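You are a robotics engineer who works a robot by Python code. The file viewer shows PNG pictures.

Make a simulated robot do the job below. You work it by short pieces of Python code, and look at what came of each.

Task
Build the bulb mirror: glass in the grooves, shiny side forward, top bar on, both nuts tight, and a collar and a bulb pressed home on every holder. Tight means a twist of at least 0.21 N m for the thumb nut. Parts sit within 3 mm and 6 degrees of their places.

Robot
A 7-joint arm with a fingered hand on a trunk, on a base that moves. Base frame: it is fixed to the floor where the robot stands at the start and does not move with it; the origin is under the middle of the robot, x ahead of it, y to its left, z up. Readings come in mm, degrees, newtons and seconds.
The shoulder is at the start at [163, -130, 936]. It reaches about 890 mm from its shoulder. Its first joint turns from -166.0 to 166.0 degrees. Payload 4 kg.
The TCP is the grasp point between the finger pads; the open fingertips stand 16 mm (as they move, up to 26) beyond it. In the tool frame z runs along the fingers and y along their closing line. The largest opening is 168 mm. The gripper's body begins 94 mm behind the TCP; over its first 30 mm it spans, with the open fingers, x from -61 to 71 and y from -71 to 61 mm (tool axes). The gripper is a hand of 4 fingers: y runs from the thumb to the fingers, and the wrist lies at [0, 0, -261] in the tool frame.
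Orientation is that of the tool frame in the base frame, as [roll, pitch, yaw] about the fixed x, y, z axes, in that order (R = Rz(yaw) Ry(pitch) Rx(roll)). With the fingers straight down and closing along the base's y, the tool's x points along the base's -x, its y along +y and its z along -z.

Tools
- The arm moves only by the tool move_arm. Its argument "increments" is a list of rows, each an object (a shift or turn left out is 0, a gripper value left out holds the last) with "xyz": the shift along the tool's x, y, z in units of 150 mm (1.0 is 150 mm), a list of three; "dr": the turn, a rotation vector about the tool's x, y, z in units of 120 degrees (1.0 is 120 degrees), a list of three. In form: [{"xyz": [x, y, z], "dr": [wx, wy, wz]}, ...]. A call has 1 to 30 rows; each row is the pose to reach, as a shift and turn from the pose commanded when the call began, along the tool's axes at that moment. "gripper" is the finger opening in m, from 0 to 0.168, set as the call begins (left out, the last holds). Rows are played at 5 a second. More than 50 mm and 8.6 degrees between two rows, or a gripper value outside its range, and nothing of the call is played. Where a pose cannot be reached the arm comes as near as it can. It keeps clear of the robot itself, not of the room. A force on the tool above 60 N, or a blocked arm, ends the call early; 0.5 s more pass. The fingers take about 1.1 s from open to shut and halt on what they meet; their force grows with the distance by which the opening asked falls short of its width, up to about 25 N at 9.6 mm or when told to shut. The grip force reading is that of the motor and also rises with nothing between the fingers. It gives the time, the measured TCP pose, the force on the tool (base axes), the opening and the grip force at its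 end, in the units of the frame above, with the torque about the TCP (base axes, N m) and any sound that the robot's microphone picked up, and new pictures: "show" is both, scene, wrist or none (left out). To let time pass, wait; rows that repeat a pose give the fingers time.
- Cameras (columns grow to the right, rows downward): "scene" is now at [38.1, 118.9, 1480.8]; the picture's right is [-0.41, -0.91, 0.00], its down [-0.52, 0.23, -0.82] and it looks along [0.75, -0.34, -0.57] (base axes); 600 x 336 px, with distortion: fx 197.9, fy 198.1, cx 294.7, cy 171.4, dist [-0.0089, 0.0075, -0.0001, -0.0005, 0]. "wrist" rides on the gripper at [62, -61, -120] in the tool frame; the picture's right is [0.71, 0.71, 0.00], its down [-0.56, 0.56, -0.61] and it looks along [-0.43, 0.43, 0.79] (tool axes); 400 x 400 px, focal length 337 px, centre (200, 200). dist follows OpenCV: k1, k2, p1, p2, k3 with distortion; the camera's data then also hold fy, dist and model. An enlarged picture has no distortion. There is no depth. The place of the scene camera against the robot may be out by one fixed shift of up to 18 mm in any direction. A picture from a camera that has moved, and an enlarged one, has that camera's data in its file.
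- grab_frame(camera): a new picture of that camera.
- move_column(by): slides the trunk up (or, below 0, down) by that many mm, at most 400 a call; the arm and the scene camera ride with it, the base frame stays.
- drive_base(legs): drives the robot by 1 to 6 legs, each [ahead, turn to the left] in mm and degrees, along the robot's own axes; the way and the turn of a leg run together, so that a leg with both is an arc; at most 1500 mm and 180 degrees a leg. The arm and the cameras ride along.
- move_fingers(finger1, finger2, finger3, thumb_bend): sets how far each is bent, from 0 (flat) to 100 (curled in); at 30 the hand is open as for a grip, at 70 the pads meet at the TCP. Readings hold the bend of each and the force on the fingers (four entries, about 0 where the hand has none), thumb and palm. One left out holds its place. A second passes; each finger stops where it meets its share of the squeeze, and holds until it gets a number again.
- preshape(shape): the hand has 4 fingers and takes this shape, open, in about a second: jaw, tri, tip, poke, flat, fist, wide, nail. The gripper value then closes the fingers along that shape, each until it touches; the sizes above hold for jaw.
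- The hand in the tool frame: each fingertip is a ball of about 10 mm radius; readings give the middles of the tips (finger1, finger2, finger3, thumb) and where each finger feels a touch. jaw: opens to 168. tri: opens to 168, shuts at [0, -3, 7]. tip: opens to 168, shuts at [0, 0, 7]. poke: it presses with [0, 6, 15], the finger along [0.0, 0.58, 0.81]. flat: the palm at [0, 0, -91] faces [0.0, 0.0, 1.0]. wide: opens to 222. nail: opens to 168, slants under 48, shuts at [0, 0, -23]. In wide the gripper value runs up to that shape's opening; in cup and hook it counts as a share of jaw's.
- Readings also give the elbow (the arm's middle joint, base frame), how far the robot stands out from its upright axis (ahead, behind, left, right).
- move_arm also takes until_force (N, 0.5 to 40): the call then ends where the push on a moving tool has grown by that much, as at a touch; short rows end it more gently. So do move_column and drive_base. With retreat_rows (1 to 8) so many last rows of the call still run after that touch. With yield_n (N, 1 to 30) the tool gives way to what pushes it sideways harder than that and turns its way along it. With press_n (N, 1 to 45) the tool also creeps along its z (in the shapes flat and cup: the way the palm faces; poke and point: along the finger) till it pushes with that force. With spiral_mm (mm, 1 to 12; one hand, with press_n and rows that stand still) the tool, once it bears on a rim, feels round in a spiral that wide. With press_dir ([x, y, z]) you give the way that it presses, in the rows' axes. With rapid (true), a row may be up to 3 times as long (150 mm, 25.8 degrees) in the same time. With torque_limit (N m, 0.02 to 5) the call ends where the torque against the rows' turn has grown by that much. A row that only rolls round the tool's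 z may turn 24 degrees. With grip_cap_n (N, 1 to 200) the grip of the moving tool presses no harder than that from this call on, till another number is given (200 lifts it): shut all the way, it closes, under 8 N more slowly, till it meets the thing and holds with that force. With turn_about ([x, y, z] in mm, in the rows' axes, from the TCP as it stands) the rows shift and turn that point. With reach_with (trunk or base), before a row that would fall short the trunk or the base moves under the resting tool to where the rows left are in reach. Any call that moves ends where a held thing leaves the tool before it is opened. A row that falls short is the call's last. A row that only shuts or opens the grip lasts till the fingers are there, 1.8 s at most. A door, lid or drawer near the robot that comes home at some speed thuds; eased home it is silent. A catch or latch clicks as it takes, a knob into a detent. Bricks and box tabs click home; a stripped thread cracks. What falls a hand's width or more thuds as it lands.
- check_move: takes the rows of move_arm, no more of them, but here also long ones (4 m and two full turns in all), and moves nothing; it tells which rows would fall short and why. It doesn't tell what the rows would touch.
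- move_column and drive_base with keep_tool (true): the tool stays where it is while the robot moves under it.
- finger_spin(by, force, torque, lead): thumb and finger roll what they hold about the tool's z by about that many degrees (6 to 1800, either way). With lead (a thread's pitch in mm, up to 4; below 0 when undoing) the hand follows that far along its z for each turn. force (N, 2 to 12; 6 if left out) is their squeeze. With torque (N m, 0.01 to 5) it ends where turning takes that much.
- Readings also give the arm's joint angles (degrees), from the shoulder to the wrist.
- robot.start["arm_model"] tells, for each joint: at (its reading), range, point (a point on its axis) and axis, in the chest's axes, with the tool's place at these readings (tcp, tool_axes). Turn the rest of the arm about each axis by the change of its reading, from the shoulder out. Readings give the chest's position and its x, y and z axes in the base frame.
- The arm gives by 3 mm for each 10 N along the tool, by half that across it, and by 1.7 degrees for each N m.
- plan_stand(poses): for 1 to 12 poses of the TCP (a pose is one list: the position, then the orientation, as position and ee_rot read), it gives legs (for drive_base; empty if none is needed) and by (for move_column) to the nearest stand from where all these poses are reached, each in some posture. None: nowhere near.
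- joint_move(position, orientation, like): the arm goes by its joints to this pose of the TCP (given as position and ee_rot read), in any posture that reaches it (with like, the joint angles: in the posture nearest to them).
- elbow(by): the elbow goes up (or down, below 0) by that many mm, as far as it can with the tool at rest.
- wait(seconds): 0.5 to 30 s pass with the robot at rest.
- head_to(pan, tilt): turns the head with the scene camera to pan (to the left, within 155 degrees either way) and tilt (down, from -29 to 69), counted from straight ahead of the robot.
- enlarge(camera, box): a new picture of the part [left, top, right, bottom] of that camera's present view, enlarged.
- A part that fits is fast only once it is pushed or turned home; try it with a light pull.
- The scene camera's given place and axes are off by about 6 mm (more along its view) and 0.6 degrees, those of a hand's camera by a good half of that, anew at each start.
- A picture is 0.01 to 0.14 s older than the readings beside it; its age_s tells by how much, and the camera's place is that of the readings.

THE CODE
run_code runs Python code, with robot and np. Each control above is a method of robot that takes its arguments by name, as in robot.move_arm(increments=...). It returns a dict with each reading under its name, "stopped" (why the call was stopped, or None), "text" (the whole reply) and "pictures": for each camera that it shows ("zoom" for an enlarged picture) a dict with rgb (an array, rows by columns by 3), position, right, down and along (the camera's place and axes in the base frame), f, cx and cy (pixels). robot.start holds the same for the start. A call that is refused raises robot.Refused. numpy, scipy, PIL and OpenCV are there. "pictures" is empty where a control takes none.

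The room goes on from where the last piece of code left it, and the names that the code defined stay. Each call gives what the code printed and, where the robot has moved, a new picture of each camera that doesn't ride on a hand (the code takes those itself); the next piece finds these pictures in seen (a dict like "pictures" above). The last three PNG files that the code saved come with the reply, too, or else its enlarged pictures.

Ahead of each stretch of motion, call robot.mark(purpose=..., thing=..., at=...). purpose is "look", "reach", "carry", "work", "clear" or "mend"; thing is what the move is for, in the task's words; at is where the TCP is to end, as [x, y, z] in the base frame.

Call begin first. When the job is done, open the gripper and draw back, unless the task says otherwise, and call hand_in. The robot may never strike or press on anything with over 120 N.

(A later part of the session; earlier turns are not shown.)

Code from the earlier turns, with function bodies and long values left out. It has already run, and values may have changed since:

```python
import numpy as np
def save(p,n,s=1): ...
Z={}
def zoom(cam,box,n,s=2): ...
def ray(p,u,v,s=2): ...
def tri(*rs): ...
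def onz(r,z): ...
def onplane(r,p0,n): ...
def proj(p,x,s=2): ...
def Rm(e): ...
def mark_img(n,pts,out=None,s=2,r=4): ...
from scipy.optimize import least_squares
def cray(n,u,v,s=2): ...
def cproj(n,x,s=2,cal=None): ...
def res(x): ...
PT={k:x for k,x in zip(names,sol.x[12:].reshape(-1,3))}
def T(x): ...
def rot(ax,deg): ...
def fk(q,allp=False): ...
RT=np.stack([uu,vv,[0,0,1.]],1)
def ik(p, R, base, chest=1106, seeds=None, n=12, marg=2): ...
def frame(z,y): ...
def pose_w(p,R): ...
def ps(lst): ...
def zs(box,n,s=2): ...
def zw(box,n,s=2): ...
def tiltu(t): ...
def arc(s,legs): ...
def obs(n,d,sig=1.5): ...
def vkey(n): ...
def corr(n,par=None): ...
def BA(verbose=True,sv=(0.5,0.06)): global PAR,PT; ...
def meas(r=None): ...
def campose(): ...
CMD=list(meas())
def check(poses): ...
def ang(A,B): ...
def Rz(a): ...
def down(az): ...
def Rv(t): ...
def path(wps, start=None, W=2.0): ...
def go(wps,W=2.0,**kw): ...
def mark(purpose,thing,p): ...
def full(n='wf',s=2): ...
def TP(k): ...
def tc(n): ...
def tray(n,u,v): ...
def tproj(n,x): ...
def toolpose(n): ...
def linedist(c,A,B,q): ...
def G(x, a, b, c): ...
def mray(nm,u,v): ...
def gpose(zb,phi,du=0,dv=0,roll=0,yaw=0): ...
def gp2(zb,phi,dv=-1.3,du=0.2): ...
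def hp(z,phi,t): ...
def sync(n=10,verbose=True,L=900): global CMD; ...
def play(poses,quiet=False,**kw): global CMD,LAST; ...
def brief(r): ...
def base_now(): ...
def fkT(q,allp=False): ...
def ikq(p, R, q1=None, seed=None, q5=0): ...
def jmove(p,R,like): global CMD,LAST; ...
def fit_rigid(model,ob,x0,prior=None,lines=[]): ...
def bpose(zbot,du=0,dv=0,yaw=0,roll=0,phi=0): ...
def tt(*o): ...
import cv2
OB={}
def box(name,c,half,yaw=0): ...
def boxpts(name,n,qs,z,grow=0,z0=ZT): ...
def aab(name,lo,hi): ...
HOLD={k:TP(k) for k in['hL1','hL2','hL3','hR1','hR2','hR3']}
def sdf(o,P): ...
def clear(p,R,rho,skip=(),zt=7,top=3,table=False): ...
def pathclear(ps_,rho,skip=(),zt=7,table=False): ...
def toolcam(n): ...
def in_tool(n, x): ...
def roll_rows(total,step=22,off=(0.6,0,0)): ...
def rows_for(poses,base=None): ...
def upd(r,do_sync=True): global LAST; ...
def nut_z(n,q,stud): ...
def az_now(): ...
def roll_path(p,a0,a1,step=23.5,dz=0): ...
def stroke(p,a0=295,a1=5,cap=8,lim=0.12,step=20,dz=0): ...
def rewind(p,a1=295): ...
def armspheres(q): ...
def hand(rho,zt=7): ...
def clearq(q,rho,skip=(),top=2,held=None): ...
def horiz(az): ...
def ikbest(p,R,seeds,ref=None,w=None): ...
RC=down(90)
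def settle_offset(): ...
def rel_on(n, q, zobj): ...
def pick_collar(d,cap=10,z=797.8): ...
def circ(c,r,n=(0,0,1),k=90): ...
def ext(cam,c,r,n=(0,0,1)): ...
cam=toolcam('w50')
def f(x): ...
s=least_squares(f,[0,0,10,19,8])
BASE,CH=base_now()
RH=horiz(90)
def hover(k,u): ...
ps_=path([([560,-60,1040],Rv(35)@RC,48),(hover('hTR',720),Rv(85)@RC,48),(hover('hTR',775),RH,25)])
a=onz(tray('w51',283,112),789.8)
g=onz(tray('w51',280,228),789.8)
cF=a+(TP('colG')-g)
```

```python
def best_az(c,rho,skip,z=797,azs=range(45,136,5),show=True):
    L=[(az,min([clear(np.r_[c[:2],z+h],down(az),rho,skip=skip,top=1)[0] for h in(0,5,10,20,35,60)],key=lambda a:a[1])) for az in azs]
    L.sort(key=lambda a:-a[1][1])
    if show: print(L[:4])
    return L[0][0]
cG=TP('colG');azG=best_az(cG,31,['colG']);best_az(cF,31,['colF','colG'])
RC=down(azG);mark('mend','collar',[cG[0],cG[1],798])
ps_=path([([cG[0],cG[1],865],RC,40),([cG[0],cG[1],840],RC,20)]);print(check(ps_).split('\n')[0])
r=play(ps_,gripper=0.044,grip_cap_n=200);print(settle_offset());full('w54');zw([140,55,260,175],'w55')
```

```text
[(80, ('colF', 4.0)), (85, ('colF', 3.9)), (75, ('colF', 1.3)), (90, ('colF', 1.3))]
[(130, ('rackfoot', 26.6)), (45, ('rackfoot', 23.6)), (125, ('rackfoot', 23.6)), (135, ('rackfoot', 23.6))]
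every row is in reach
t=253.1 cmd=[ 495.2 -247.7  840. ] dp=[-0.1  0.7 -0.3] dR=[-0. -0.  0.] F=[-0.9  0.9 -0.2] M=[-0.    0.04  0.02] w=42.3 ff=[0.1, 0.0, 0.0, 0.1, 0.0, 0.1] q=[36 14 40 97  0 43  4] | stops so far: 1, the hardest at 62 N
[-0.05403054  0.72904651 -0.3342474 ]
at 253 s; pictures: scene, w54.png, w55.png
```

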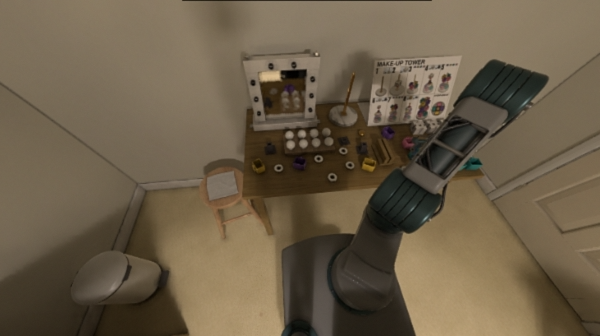

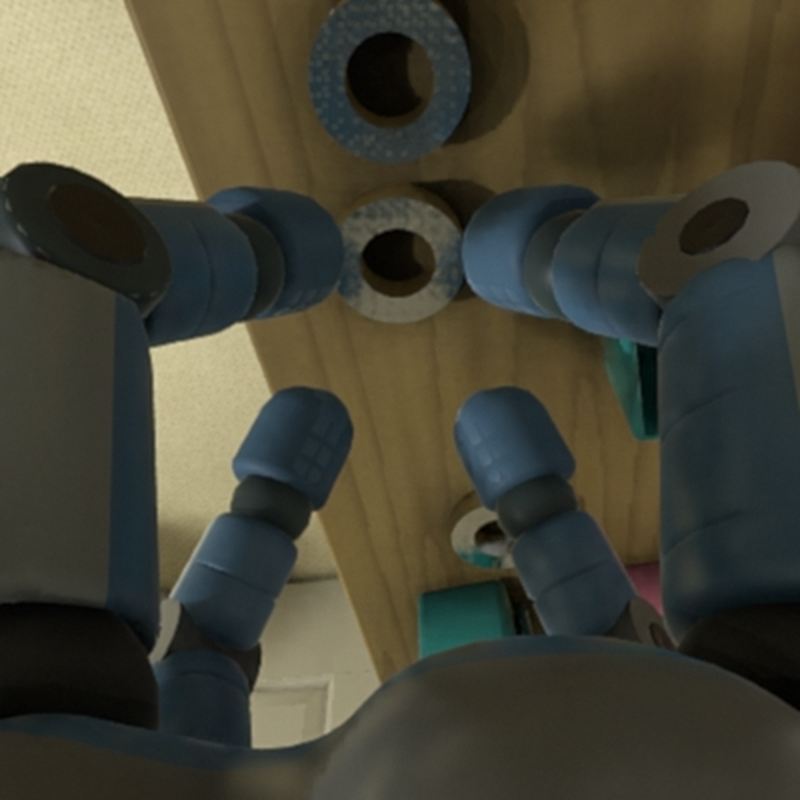

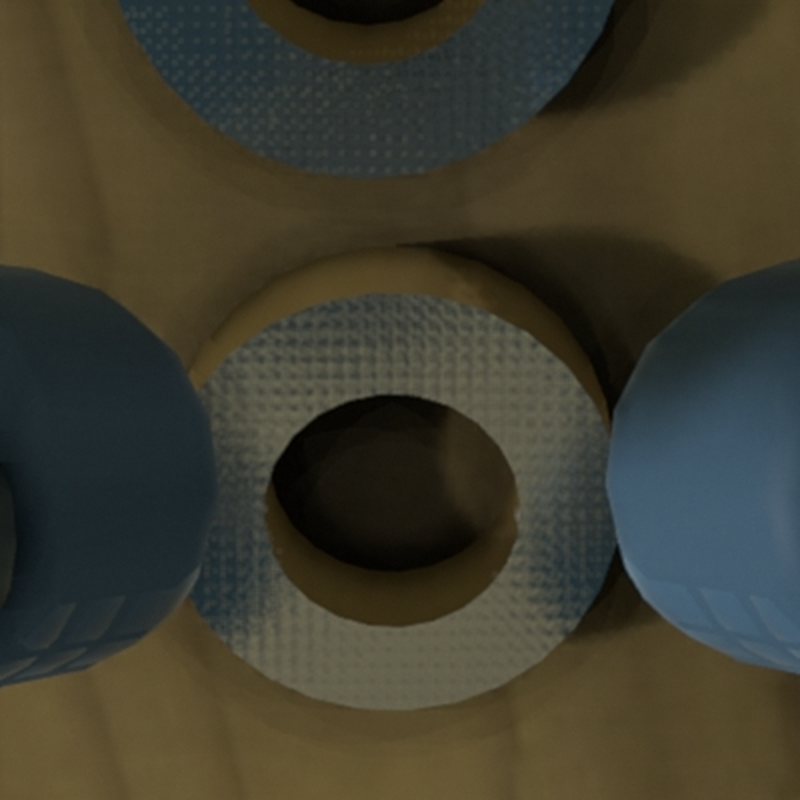

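```python
d=rel_on('w55',(393,510),789.8);print(d)
p=np.r_[(CMD[0]+d)[:2],798.5];R=CMD[1]
r=go([(p+[0,0,22],R,20),(p+[0,0,4],R,16),(p,R,3)],W=1.5);zw([140,105,260,225],'w56')
r=play([(p,R)],gripper=0.0,grip_cap_n=4);print(r['fingertips'])
r=play([(p-[0,0,3],R),(p-[0,0,6],R),(p-[0,0,6],R),(p-[0,0,6],R)]);print(r['fingertips']);zw([140,105,260,225],'w57')
```

```text
[ -1.08964421   0.3356717  -50.3       ]
t=254.4 cmd=[ 494.1 -247.5  798.5] dp=[ 1.3 -0.4  0.4] dR=[ 0.1 -0.1  0. ] F=[0.1 0.  0.8] M=[ 0.04 -0.01 -0.01] w=42.5 ff=[0.0, 0.1, 0.1, 0.0, 0.0, 0.0] q=[36 14 46 97  0 38  4] | stops so far: 1, the hardest at 62 N
t=255.5 cmd=[ 494.1 -247.5  798.5] dp=[ 1.3 -0.3  0.5] dR=[ 0.1 -0.1  0. ] F=[ 0.4 -1.   0.1] M=[0.04 0.   0.  ] w=33.1 ff=[4.2, 4.0, 4.1, 0.0, 3.5, 0.0] q=[36 14 46 97  0 37  4] | mean force: [-0.02, 0.05, 0.32] ; touch: [[17.3, -0.3, 8.1], [0.0, 17.8, 7.8], [-18.2, 0.2, 7.9], [0.4, -18.5, 7.9]] ; stops so far: 1, the hardest at 62 N
[[25.6, -0.2, 7.5], [-1.2, 25.6, 7.1], [-25.4, -0.1, 7.0], [-0.9, -25.9, 5.9]]
t=256.4 cmd=[ 494.1 -247.5  792.5] dp=[-0.9 -0.8  5.4] dR=[-0.2 -0.2 -0.1] F=[ 1.1  0.1 11.4] M=[-0.04  0.   -0.02] w=33.6 ff=[7.3, 6.9, 9.6, 0.0, 4.3, 0.2] q=[36 14 46 97  0 37  4] | mean force: [0.89, 0.59, 11.99] ; touch: [[21.0, 0.0, 11.0], [-0.6, 21.9, 11.1], [-23.6, -1.0, 13.0], [-0.2, -18.2, 8.0]] ; stops so far: 1, the hardest at 62 N
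[[25.6, -0.2, 7.5], [-1.2, 25.6, 7.1], [-25.4, -0.1, 7.0], [-0.9, -25.9, 5.9]]
at 256 s; pictures: scene, w56.png, w57.png
```

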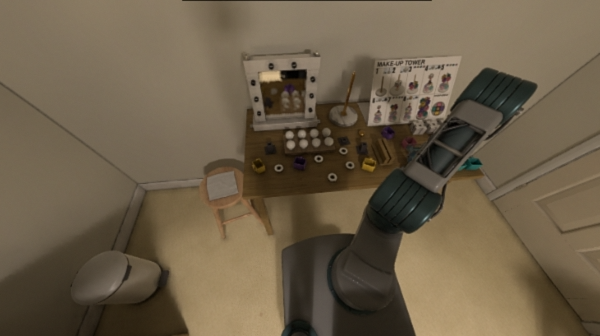

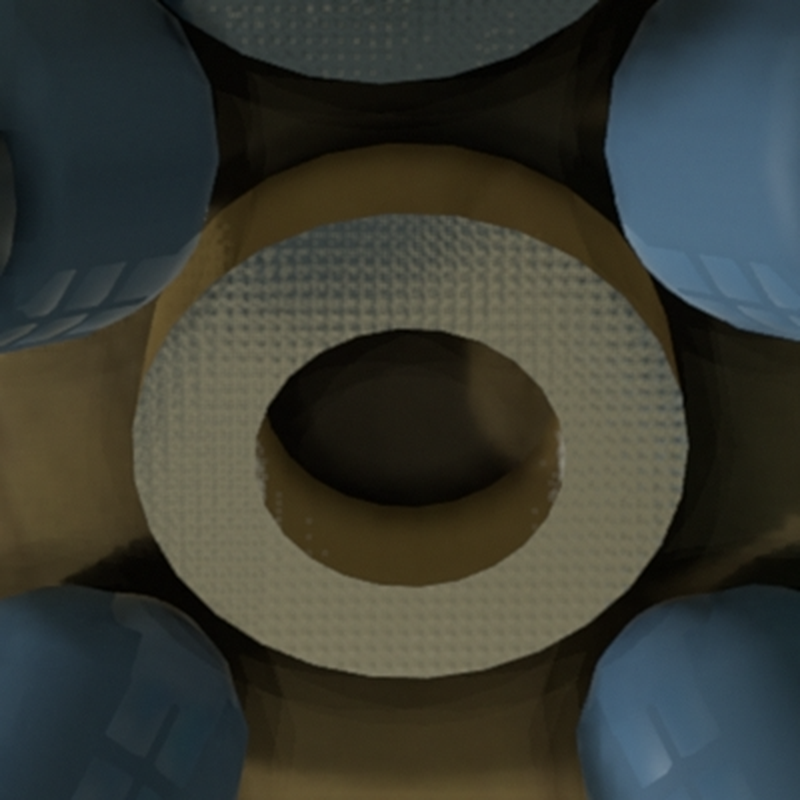

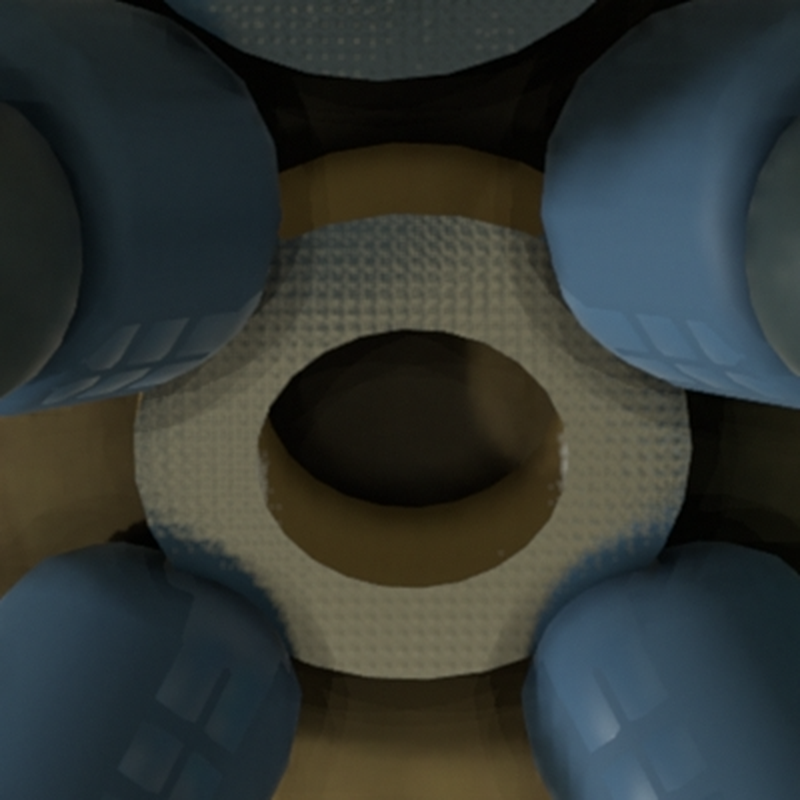

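```python
mark('carry','collar',[826,265.4,1106])
r=play([(p-[0,0,2],R),(p+[0,0,2],R),(p+[0,0,8],R),(p+[0,0,16],R),(p+[0,0,20],R)]);print(r['fingertips'],r['bend']);zw([140,105,260,225],'w58')
```

```text
t=257.7 cmd=[ 494.1 -247.5  818.5] dp=[-0.1  0.2  0.2] dR=[ 0.   0.  -0.1] F=[0.3 0.6 0.2] M=[ 0.02 -0.02 -0.03] w=33.3 ff=[3.9, 4.0, 3.6, 0.0, 3.6, 0.0] q=[35 14 42 98  0 40  4] | touch: [[18.5, 0.0, 8.0], [0.9, 18.0, 7.1], [-18.1, -0.4, 7.9], [-0.1, -18.6, 8.2]] ; stops so far: 1, the hardest at 62 N
[[25.6, -0.2, 7.5], [-1.2, 25.6, 7.1], [-25.4, -0.1, 7.0], [-0.9, -25.9, 5.9]] [62.0, 62.0, 62.0, 62.0]
at 258 s; pictures: scene, w58.png
```

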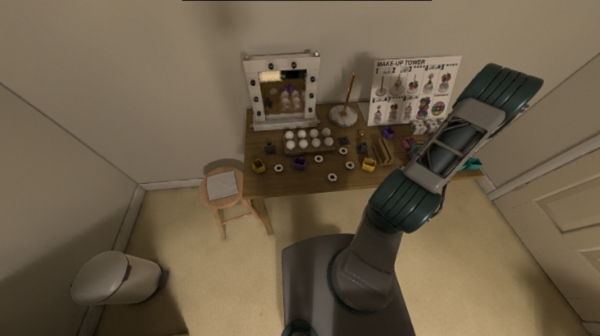

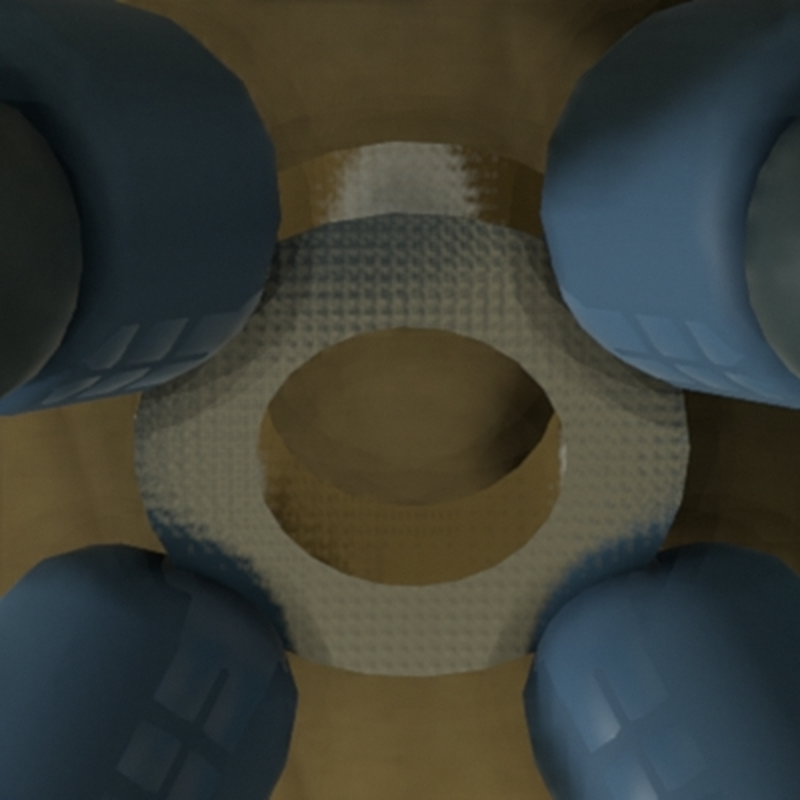

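```python
r=upd(robot.wait(seconds=2.5),False);print(r['fingertips'],r['bend']);zw([140,105,260,225],'w59')
a=cv2.cvtColor(Z['w58']['rgb'].astype(np.uint8),cv2.COLOR_RGB2GRAY).astype(np.float32);b=cv2.cvtColor(Z['w59']['rgb'].astype(np.uint8),cv2.COLOR_RGB2GRAY).astype(np.float32)
print(cv2.phaseCorrelate(a[260:350,140:270],b[260:350,140:270]),cv2.phaseCorrelate(a[150:200,140:270],b[150:200,140:270]))
```

```text
t=260.2 cmd=[ 494.1 -247.5  818.5] dp=[-0.1 -0.2 -0.1] dR=[ 0.   0.  -0.1] F=[ 0.8 -0.   0.2] M=[ 0.01 -0.05  0.01] w=33.3 ff=[3.4, 4.0, 4.0, 0.1, 3.5, 0.1] q=[36 14 43 98  0 40  4] | mean force: [0.0, 0.07, 0.04] ; touch: [[19.2, -0.5, 8.1], [0.1, 18.0, 8.3], [-18.7, 0.2, 7.9], [-0.5, -18.0, 8.0]] ; stops so far: 1, the hardest at 62 N
[[25.6, -0.2, 7.5], [-1.2, 25.6, 7.1], [-25.4, -0.1, 7.0], [-0.9, -25.9, 5.9]] [62.0, 62.0, 62.0, 62.0]
((0.7951986138794922, -0.3292412006530654), 0.9470975673345872) ((0.9236872787509611, -0.8762661232898559), 0.8999765852468985)
at 260 s; pictures: scene, w59.png
```

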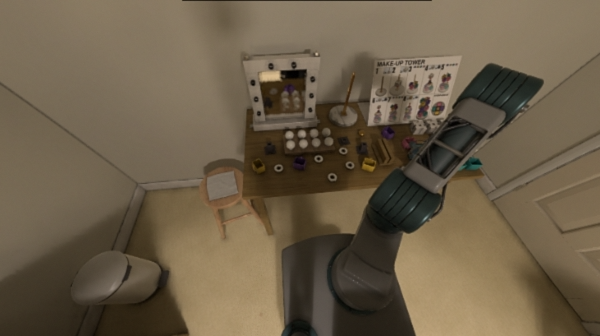

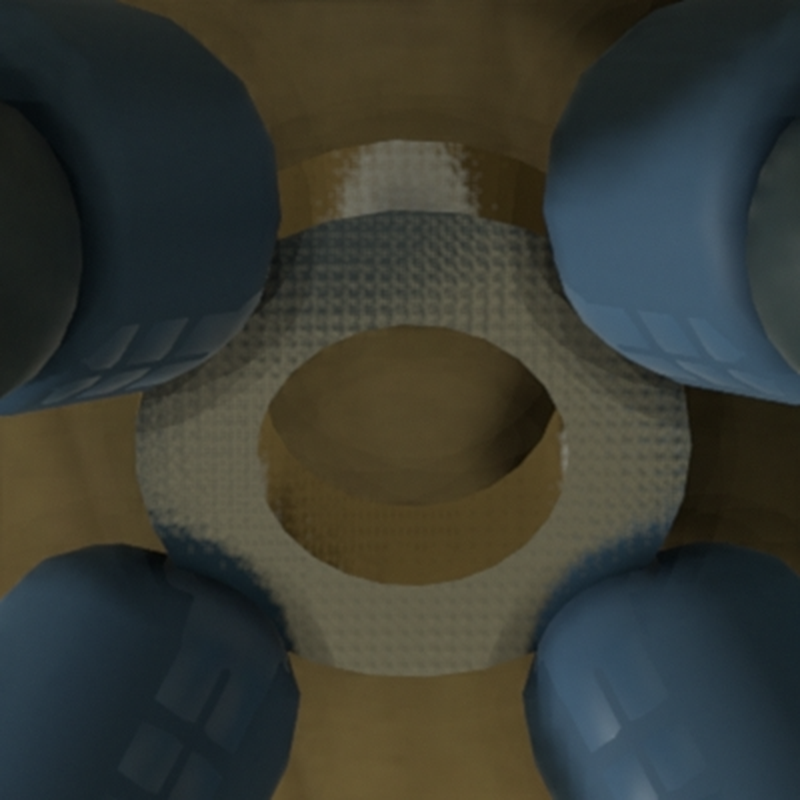

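```python
del OB['colG']
p=CMD[0].copy()
ps_=path([(p+[15,10,70],Rv(5)@down(82),35),([580,-40,1030],Rv(42)@down(90),46),(hover('hTR',720),Rv(85)@down(90),46),(hover('hTR',778),RH,25)],W=2.5);print(len(ps_),pathclear(ps_,27),check(ps_).split('\n')[0])
r=play(ps_);print(settle_offset(),r['fingertips'])
full('w60');zw([140,65,260,225],'w61');zs([235,40,335,110],'s31')
```

```text
20 [('colF', 22.4), ('teal1', 26.3), 0] every row is in reach
t=264.9 cmd=[ 778.   265.4 1106. ] dp=[0.2 0.6 1.6] dR=[0.  0.2 0. ] F=[-0.1 -0.9  0.1] M=[-0.02  0.    0.03] w=33.0 ff=[3.3, 3.1, 3.2, 0.1, 2.6, 0.1] q=[-59  72  27 120 -24 -55  25] | touch: [[18.1, 0.3, 9.1], [0.2, 19.2, 8.8], [-18.4, 0.1, 9.0], [-0.4, -17.9, 8.7]] ; stops so far: 1, the hardest at 62 N
[0.02527323 0.62095269 1.64919647] [[25.6, -0.2, 7.5], [-1.2, 25.6, 7.1], [-25.4, -0.1, 7.0], [0.5, -25.7, 5.5]]
at 265 s; pictures: scene, w60.png, w61.png, s31.png
```

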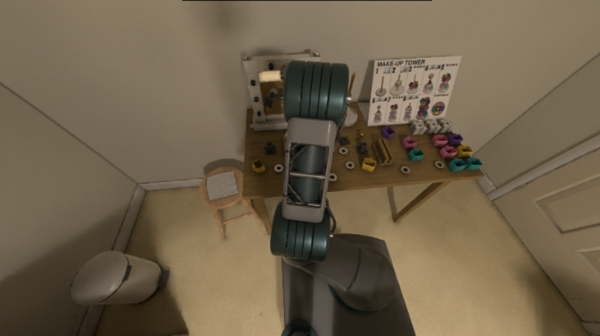

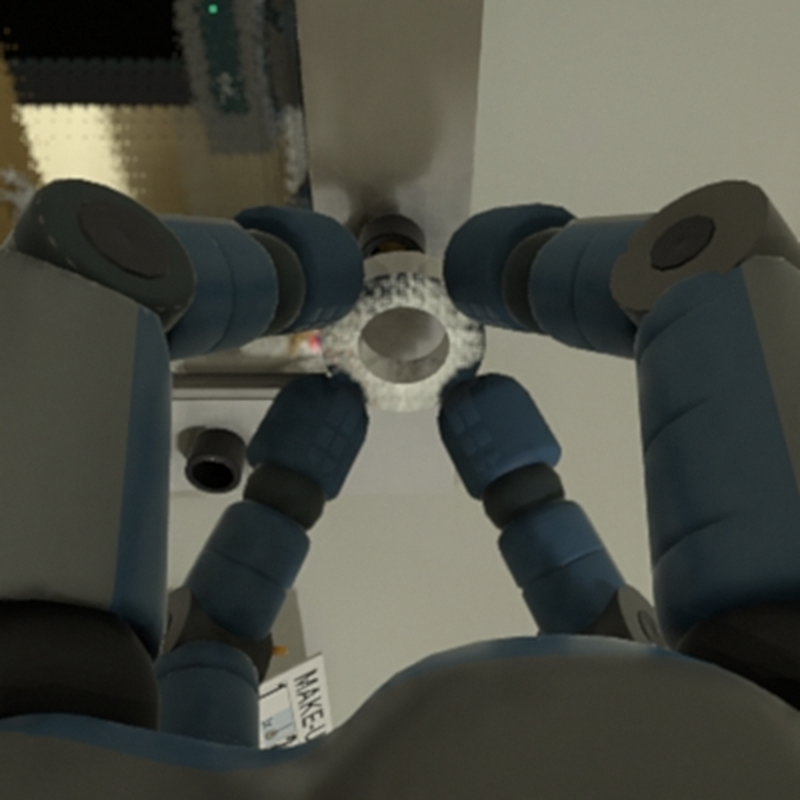

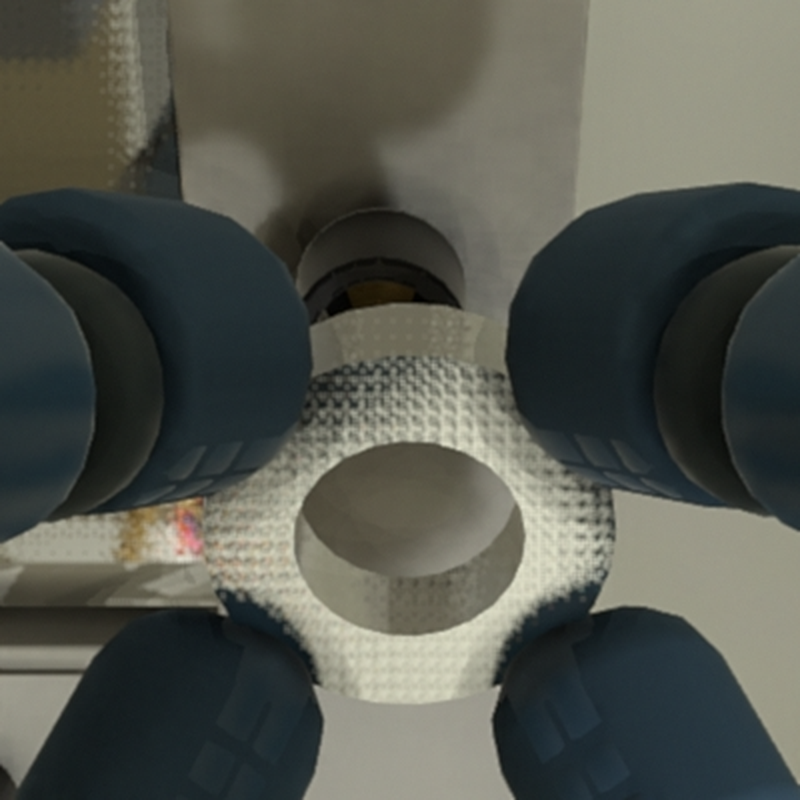

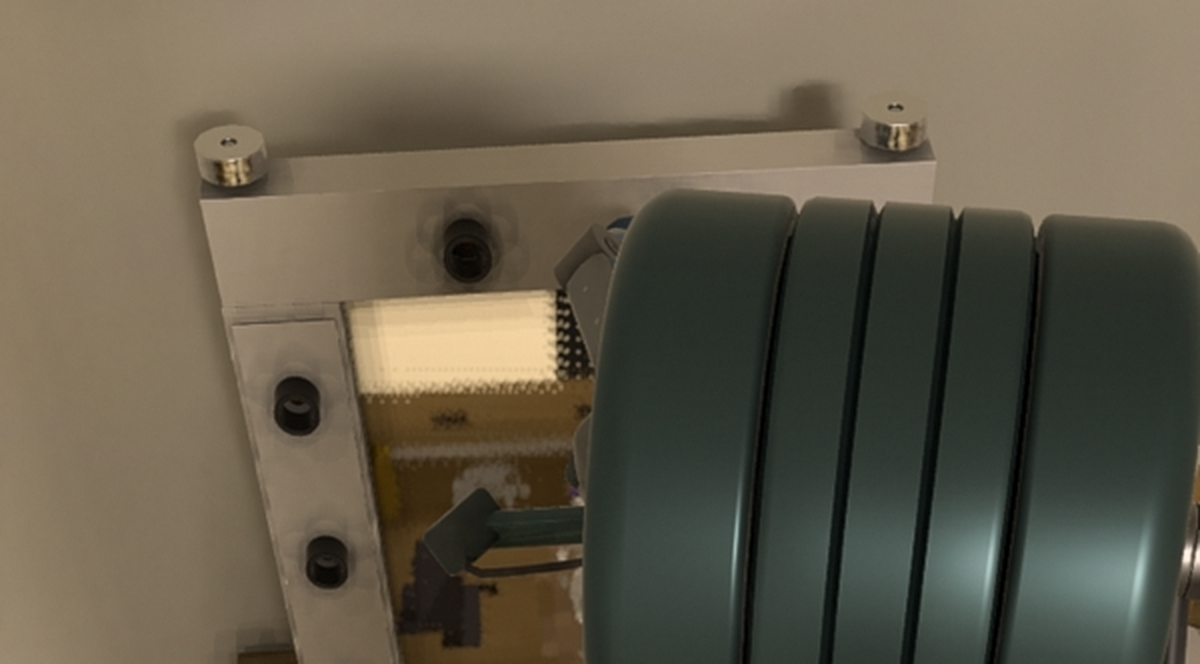

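```python
def fit_collar(n,inner,outer,z=8.4):
    cam=toolcam(n)
    def f(x):
        r=np.r_[ext(cam,x,10.44)-inner,ext(cam,x,18.88)-outer];return np.r_[r[~np.isnan(r)],(x[2]-z)/0.5]
    s=least_squares(f,[0,0,z]);print('collar',s.x.round(2),s.fun.round(1));return s.x
def fit_holder(n,zf,front,base,r=9.75,L=15.5,sz=0.7):
    cam=toolcam(n)
    def f(x):
        q=np.r_[ext(cam,x,r)-front,ext(cam,x+[0,0,L],r)-base];return np.r_[q[~np.isnan(q)],(x[2]-zf)/sz*1.5]
    s=least_squares(f,[0,0,zf]);print('holder',s.x.round(2),s.fun.round(1));return s.x
N=np.nan
c=fit_collar('w61',[295,525,442,635],[204,615,356,703],z=9.0)
h=fit_holder('w61',827.3-778.1,[N,N,258,N],[298,465,208,N])
print(CMD[1]@(h-c),meas()[1]@(h-c))
h3=in_tool('w60',TP('hR3'));print('hR3 predicted',tproj('w60',TP('hR3')),'hTR',tproj('w61',TP('hTR')))
```

```text
collar [0.67 0.14 8.78] [ 0.7 -1.2  1.2 -1.2 -1.   1.5  0.4 -0.6 -0.4]
holder [-1.92 -1.39 49.32] [ 3.8  0.8 -0.8 -4.   0.3]
[40.53883901 -0.75414963 -2.91725573] [40.52865234 -0.73704609 -3.05968842]
hR3 predicted [212.57857884 472.06455546] hTR [395.66876654 338.51960024]
at 265 s; pictures: none, as the robot has not moved
```

```python
p=CMD[0]+[0,-1.1,-3.0];R=CMD[1]
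def at(u): return (np.array([u,p[1],p[2]]),R)
r=play([at(788),at(799),at(805)]);zw([140,105,260,225],'w62')
r=play([at(u) for u in (808,811,814,817,820,822)],until_force=2.5);zw([140,105,260,225],'w63')
```

```text
t=266.0 cmd=[ 805.   264.3 1103. ] dp=[0.6 0.9 0.3] dR=[-0.   0.4  0.1] F=[ 0.  -0.3 -0.5] M=[ 0.01 -0.03 -0.03] w=33.0 ff=[3.3, 3.1, 3.2, 0.0, 2.6, 0.1] q=[-57  68  31 114 -19 -53  29] | touch: [[18.5, -0.3, 8.6], [0.3, 19.0, 8.7], [-18.3, 0.1, 8.6], [-1.1, -18.3, 10.0]] ; stops so far: 1, the hardest at 62 N
t=267.7 cmd=[ 822.   264.3 1103. ] dp=[ 1.  -0.1 -0.7] dR=[-0.   0.2  0. ] F=[0.3 1.1 0. ] M=[-0.02  0.02  0.01] w=33.0 ff=[4.0, 3.2, 3.3, 0.0, 2.7, 0.0] q=[-56  66  33 110 -16 -51  32] | touch: [[18.0, 0.2, 9.4], [-0.5, 18.7, 8.6], [-18.9, -0.4, 8.7], [0.2, -18.5, 9.0]] ; stops so far: 1, the hardest at 62 N
at 268 s; pictures: scene, w62.png, w63.png
```

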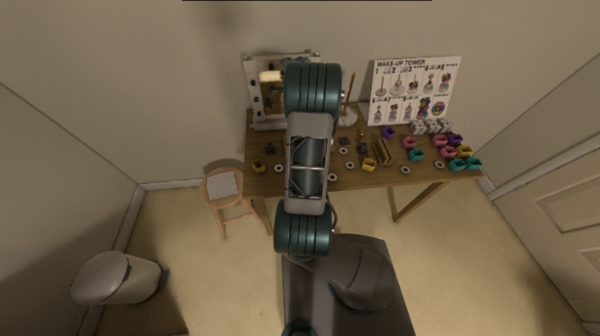

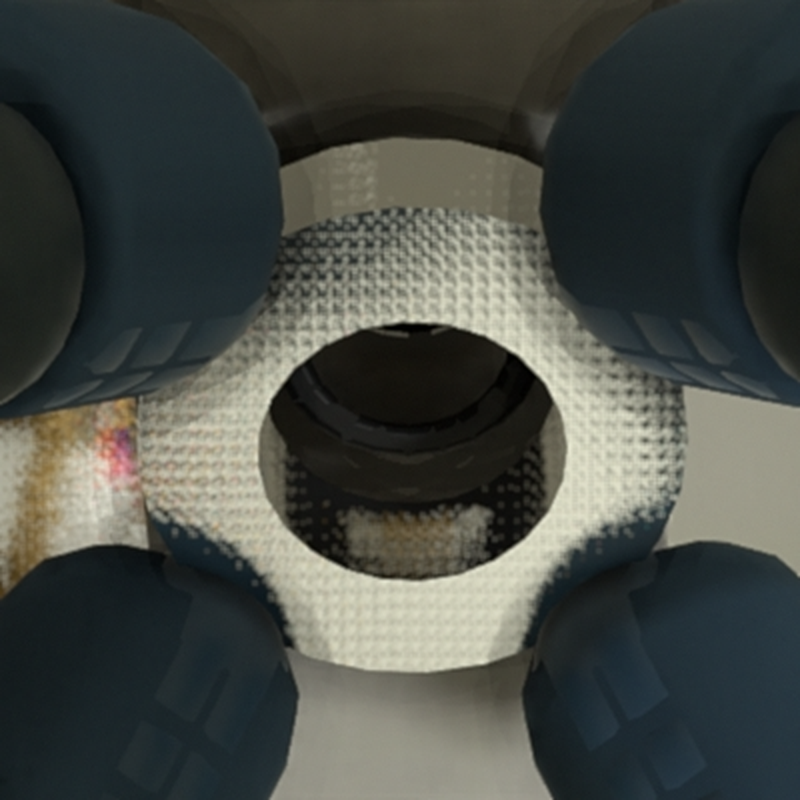

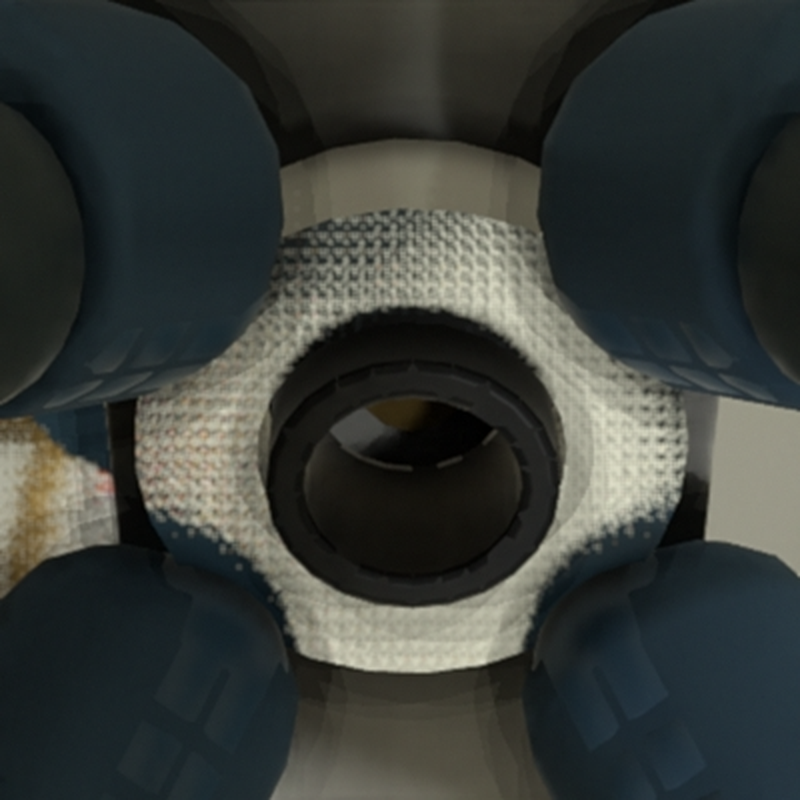

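```python
mark('work','collar',[827,p[1],p[2]])
r=play([at(824),at(825.5)]+[at(826)]*7,press_n=14,grip_cap_n=12);print(r['fingertips']);zw([140,105,260,225],'w64')
```

```text
t=270.0 cmd=[ 829.9  264.2 1103.4] dp=[-4.6  0.5 -0. ] dR=[0.  0.2 0. ] F=[-14.2   0.9  -0.6] M=[-0.05 -0.03  0.06] w=34.5 ff=[14.7, 11.7, 12.4, 0.0, 12.0, 0.0] q=[-56  65  33 109 -16 -51  32] | mean force: [-13.69, 4.79, -0.19] ; touch: [[18.6, 0.8, 9.2], [-0.3, 18.5, 6.6], [-19.6, 1.0, 7.7], [0.3, -17.9, 7.3]] ; stops so far: 1, the hardest at 62 N
[[24.9, 0.3, 5.9], [-0.1, 25.3, 5.4], [-24.8, -0.3, 5.9], [-0.3, -24.4, 5.3]]
at 270 s; pictures: scene, w64.png
```

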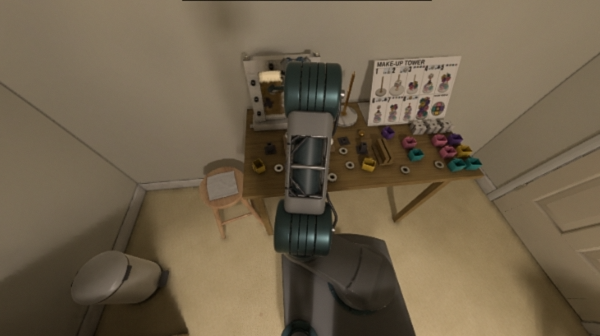

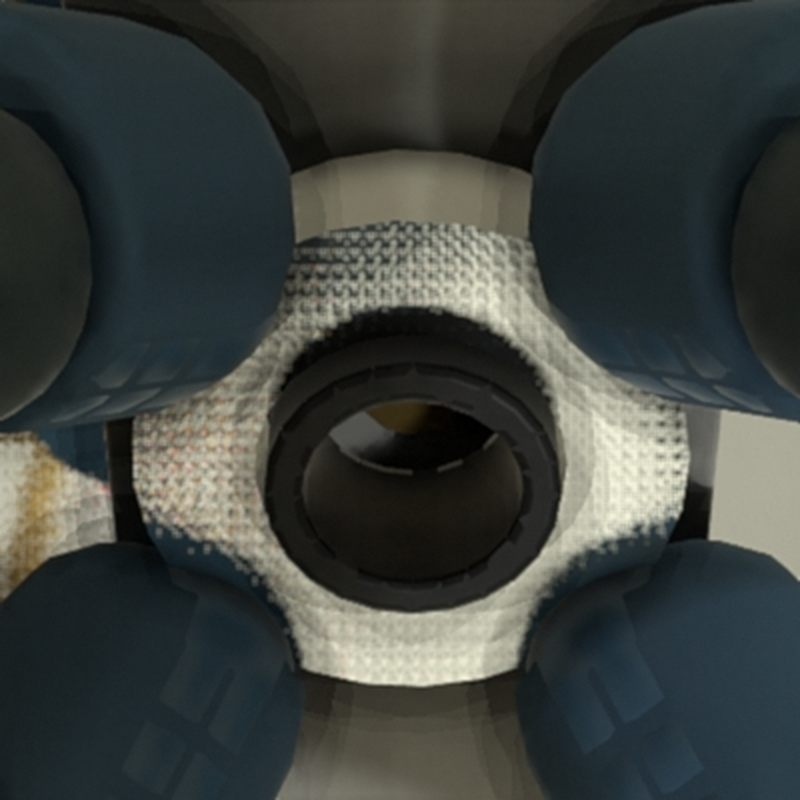

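```python
def fit_pair(n,couter,hfront,hinner=None):
    cam=toolcam(n)
    def f(x):
        r=np.r_[ext(cam,x[:3],18.88)-couter,ext(cam,[x[3],x[4],x[5]],x[6])-hfront,(x[:2]-x[3:5])/0.15]
        return r[~np.isnan(r)]
    s=least_squares(f,[0,0,8,0,0,4,10]);print(n,s.x.round(2),s.fun.round(1),'sticks out',(s.x[2]-s.x[5]).round(2));return s.x
fit_pair('w63',[135,687,210,673],[267,559,361,605]);fit_pair('w64',[133,689,222,686],[265,561,362,610])
cam=toolcam('w64')
print('bar edges',[onz(ray(cam,*q),z) for z in(17,19) for q in[(106,430),(720,430)]])
zw([160,110,250,170],'w65');full('w66')
```

```text
w63 [ 0.64 -0.    8.35  0.71  0.06  4.86  9.86] [-0.2  0.5  0.4 -0.5 -0.8  0.5  0.8 -0.8 -0.4 -0.4] sticks out 3.48
w64 [ 0.57  0.06  6.94  0.64  0.13  4.63 10.  ] [-0.1  0.4  0.3 -0.4 -1.   0.8  1.  -1.1 -0.5 -0.5] sticks out 2.31
bar edges [array([-17.2, -13.3,  17. ]), array([14.2, 18.2, 17. ]), array([-18.3, -12.6,  19. ]), array([13.5, 19.4, 19. ])]
at 270 s; pictures: w65.png, w66.png
```

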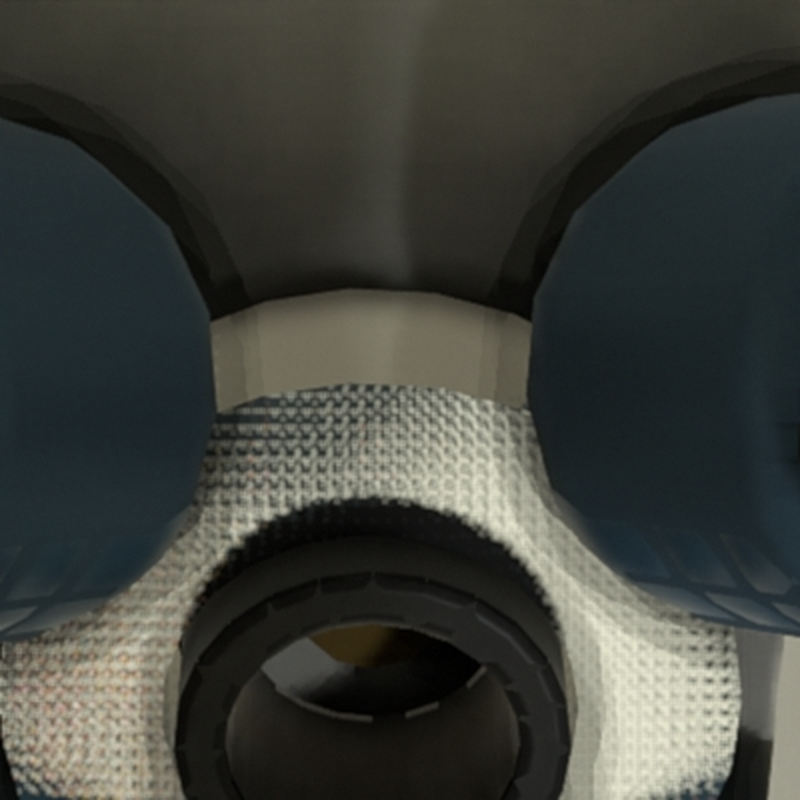

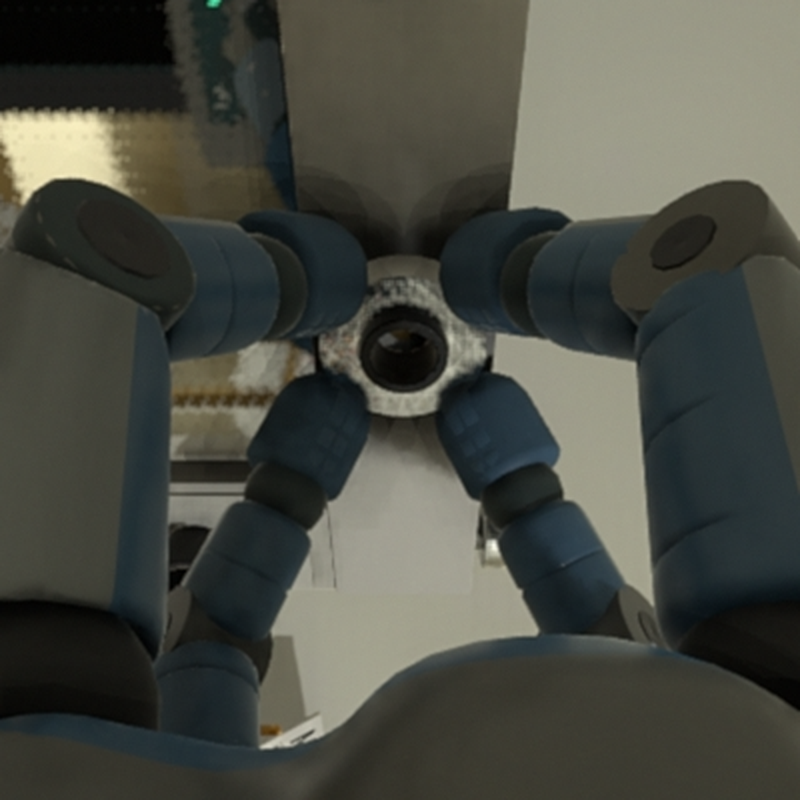

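```python
q=CMD[0]+[0,0.6,0]
r=play([(q,CMD[1])]*8,press_n=28,grip_cap_n=22);print(r['fingertips']);zw([140,105,260,225],'w67')
```

```text
t=271.8 cmd=[ 836.1  264.6 1103.4] dp=[-10.4   0.2   0.1] dR=[0.  0.3 0.1] F=[-27.2  -1.3  -1.3] M=[-0.06 -0.02  0.08] w=34.9 ff=[26.5, 22.8, 23.9, 0.0, 22.7, 0.1] q=[-56  65  34 109 -16 -51  33] | mean force: [-25.01, 8.31, -0.82] ; touch: [[19.4, -0.5, 8.8], [-0.6, 18.3, 6.2], [-19.3, 0.5, 7.5], [0.0, -18.6, 7.3]] ; stops so far: 1, the hardest at 62 N
[[24.4, -0.4, 6.7], [-0.1, 25.3, 5.4], [-24.8, -0.3, 5.9], [-0.3, -24.4, 5.3]]
at 272 s; pictures: scene, w67.png
```

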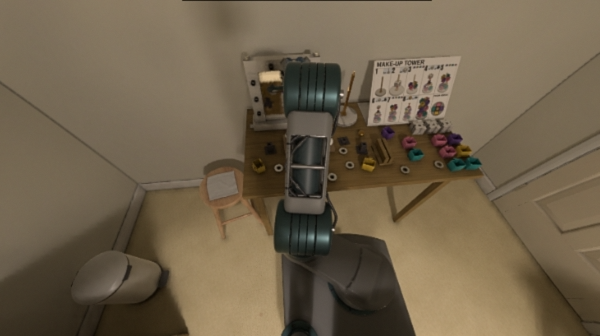

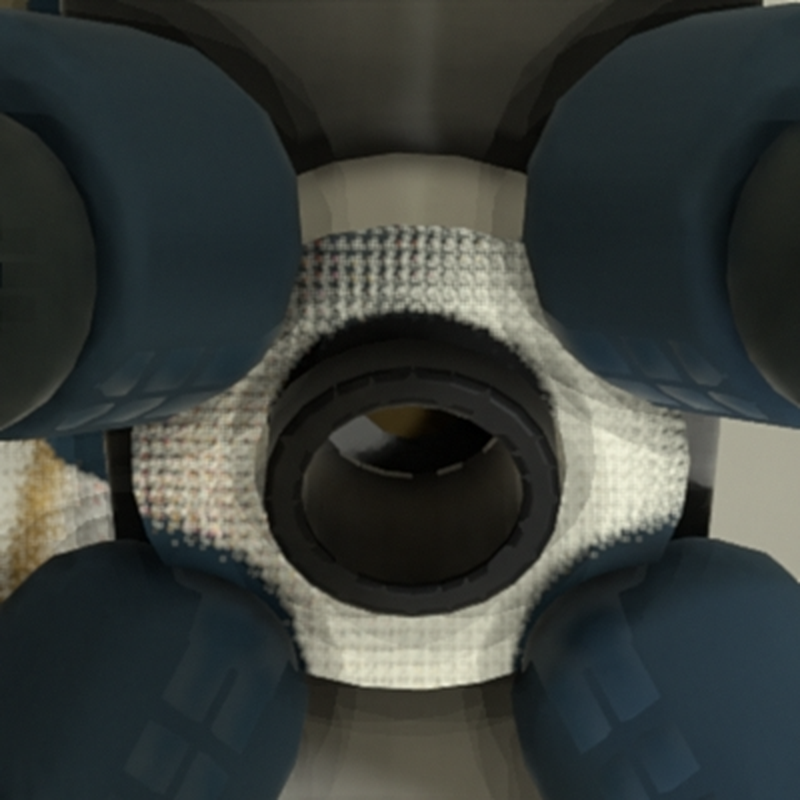

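```python
q=CMD[0].copy();R=CMD[1]
r=play([(np.array([u,q[1],q[2]]),R) for u in(831,827,825,824,823,823,823,823)],grip_cap_n=12);print(RT.T@np.array(r['mean force']),r['fingertips']);zw([140,105,260,225],'w68')
```

```text
t=273.5 cmd=[ 823.   264.6 1103.4] dp=[-0.  -1.1  0.4] dR=[0.  0.3 0.2] F=[-0.9 -0.5 -0.7] M=[ 0.02  0.02 -0.03] w=34.3 ff=[10.0, 9.9, 9.6, 0.0, 8.8, 0.0] q=[-56  65  33 110 -16 -52  32] | mean force: [-1.37, 0.44, 0.25] ; touch: [[17.3, -0.2, 9.3], [0.5, 19.5, 8.3], [-18.3, -0.2, 8.6], [0.5, -18.2, 9.3]] ; stops so far: 1, the hardest at 62 N
[-1.43720792 -0.07023816  0.25      ] [[24.4, -0.4, 6.7], [-0.1, 25.3, 5.4], [-24.8, -0.3, 5.9], [-0.3, -24.4, 5.3]]
at 274 s; pictures: scene, w68.png
```

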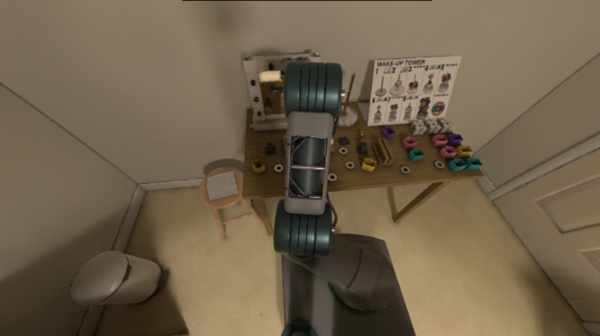

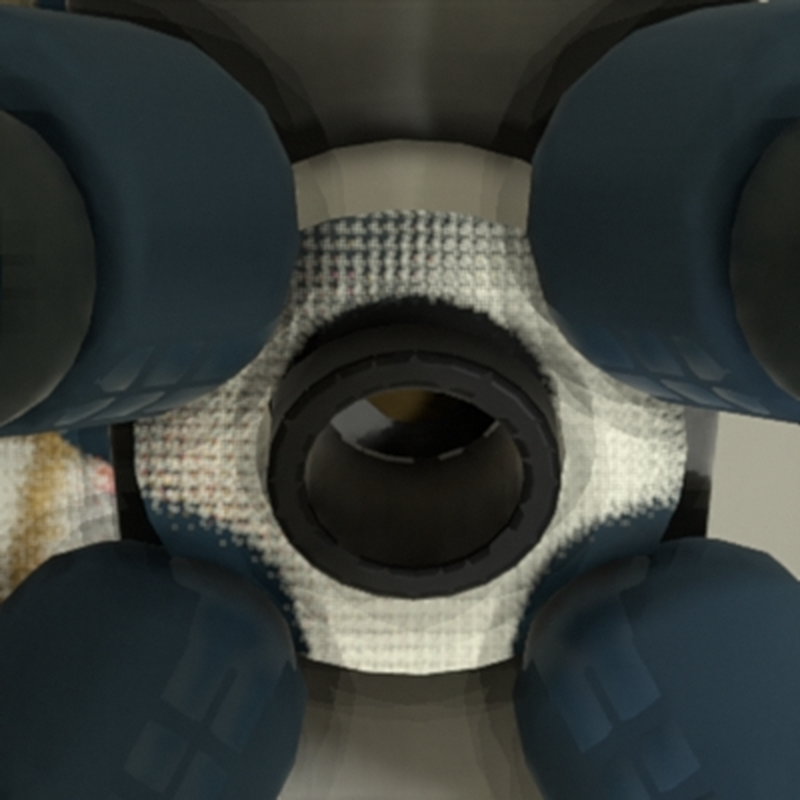

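```python
mark('clear','collar',[780,q[1],q[2]])
r=play([tuple(CMD)],gripper=0.046);zw([160,125,240,205],'w69')
```

```text
t=274.7 cmd=[ 823.   264.6 1103.4] dp=[ 0.1 -0.9  0.3] dR=[0.  0.3 0.2] F=[-0.2 -0.6  0.7] M=[0.   0.   0.02] w=45.4 ff=[0.0, 0.0, 0.1, 0.0, 0.1, 0.0] q=[-56  65  33 110 -16 -52  32] | mean force: [-0.08, -0.15, -0.18] ; stops so far: 1, the hardest at 62 N
at 275 s; pictures: scene, w69.png
```

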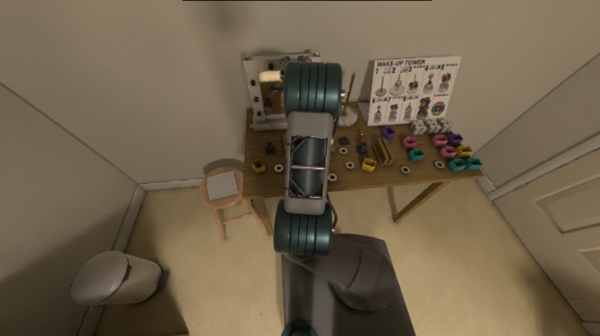

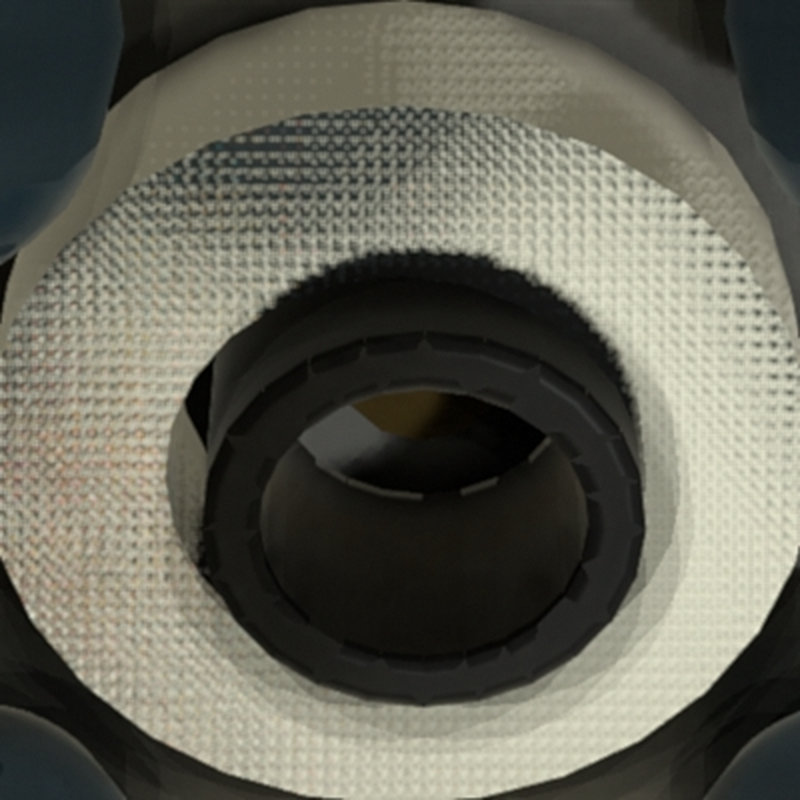

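```python
cam=toolcam('w61')
def f(x):
    q=np.r_[ext(cam,[x[0],x[1],49.3],x[2])-[N,N,258,N],ext(cam,[x[0],x[1],49.3+x[3]],x[2])-[298,465,208,N]];return q[~np.isnan(q)]
s=least_squares(f,[0,0,10,14]);print('bar holder',s.x.round(2))
cam=tc('w3');h=TP('hR3')
def f(x): return np.r_[ext(cam,[h[0],x[0],x[1]],x[2],(1,0,0))[[1,2]]-[533,106],ext(cam,[h[0]+x[3],x[0],x[1]],x[2],(1,0,0))[[0,3]]-[391,251],(x[:2]-h[1:])/0.3]
s=least_squares(f,[h[1],h[2],10,14]);print('post holder',s.x.round(2),s.fun.round(1),h,TP('plR_r'),TP('pR_fr'))
cam=toolcam('w69')
def f(x): return np.r_[ext(cam,x[:3],x[6])-[202,645,331,704],ext(cam,x[3:6],18.88)[[2,3]]-[106,802],ext(cam,x[3:6],10.44)[0]-167,ext(cam,x[3:6]+[0,0,10],18.88)[2]-2,((x[0]-x[3])-(x[1]-x[4]))/0.1,(x[6]-9.9)/.1]
s=least_squares(f,[0,0,6,0,0,9,9.9]);print(s.x.round(2),s.fun.round(1),'sticks out',s.x[5]-s.x[2])
zw([100,60,300,260],'w70');zs([262,55,292,80],'s32')
```

```text
bar holder [-1.6  -1.69  9.75 13.34]
post holder [ 185.45 1040.53   10.29   12.4 ] [-0.6 -0.2  0.5  0.8 -0.3 -0.8] [ 827.16595977  185.54024583 1040.76535556] [ 841.53621813  163.66135014 1074.30281749] [ 842.89044113  160.97332167 1080.95412299]
[ 1.13 -0.08  4.8   0.26 -0.93  8.38  9.98] [-1.5  1.5  1.9 -2.   0.7 -0.  -0.  -0.8  0.1  0.8] sticks out 3.5715991906006996
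at 275 s; pictures: w70.png, s32.png
```

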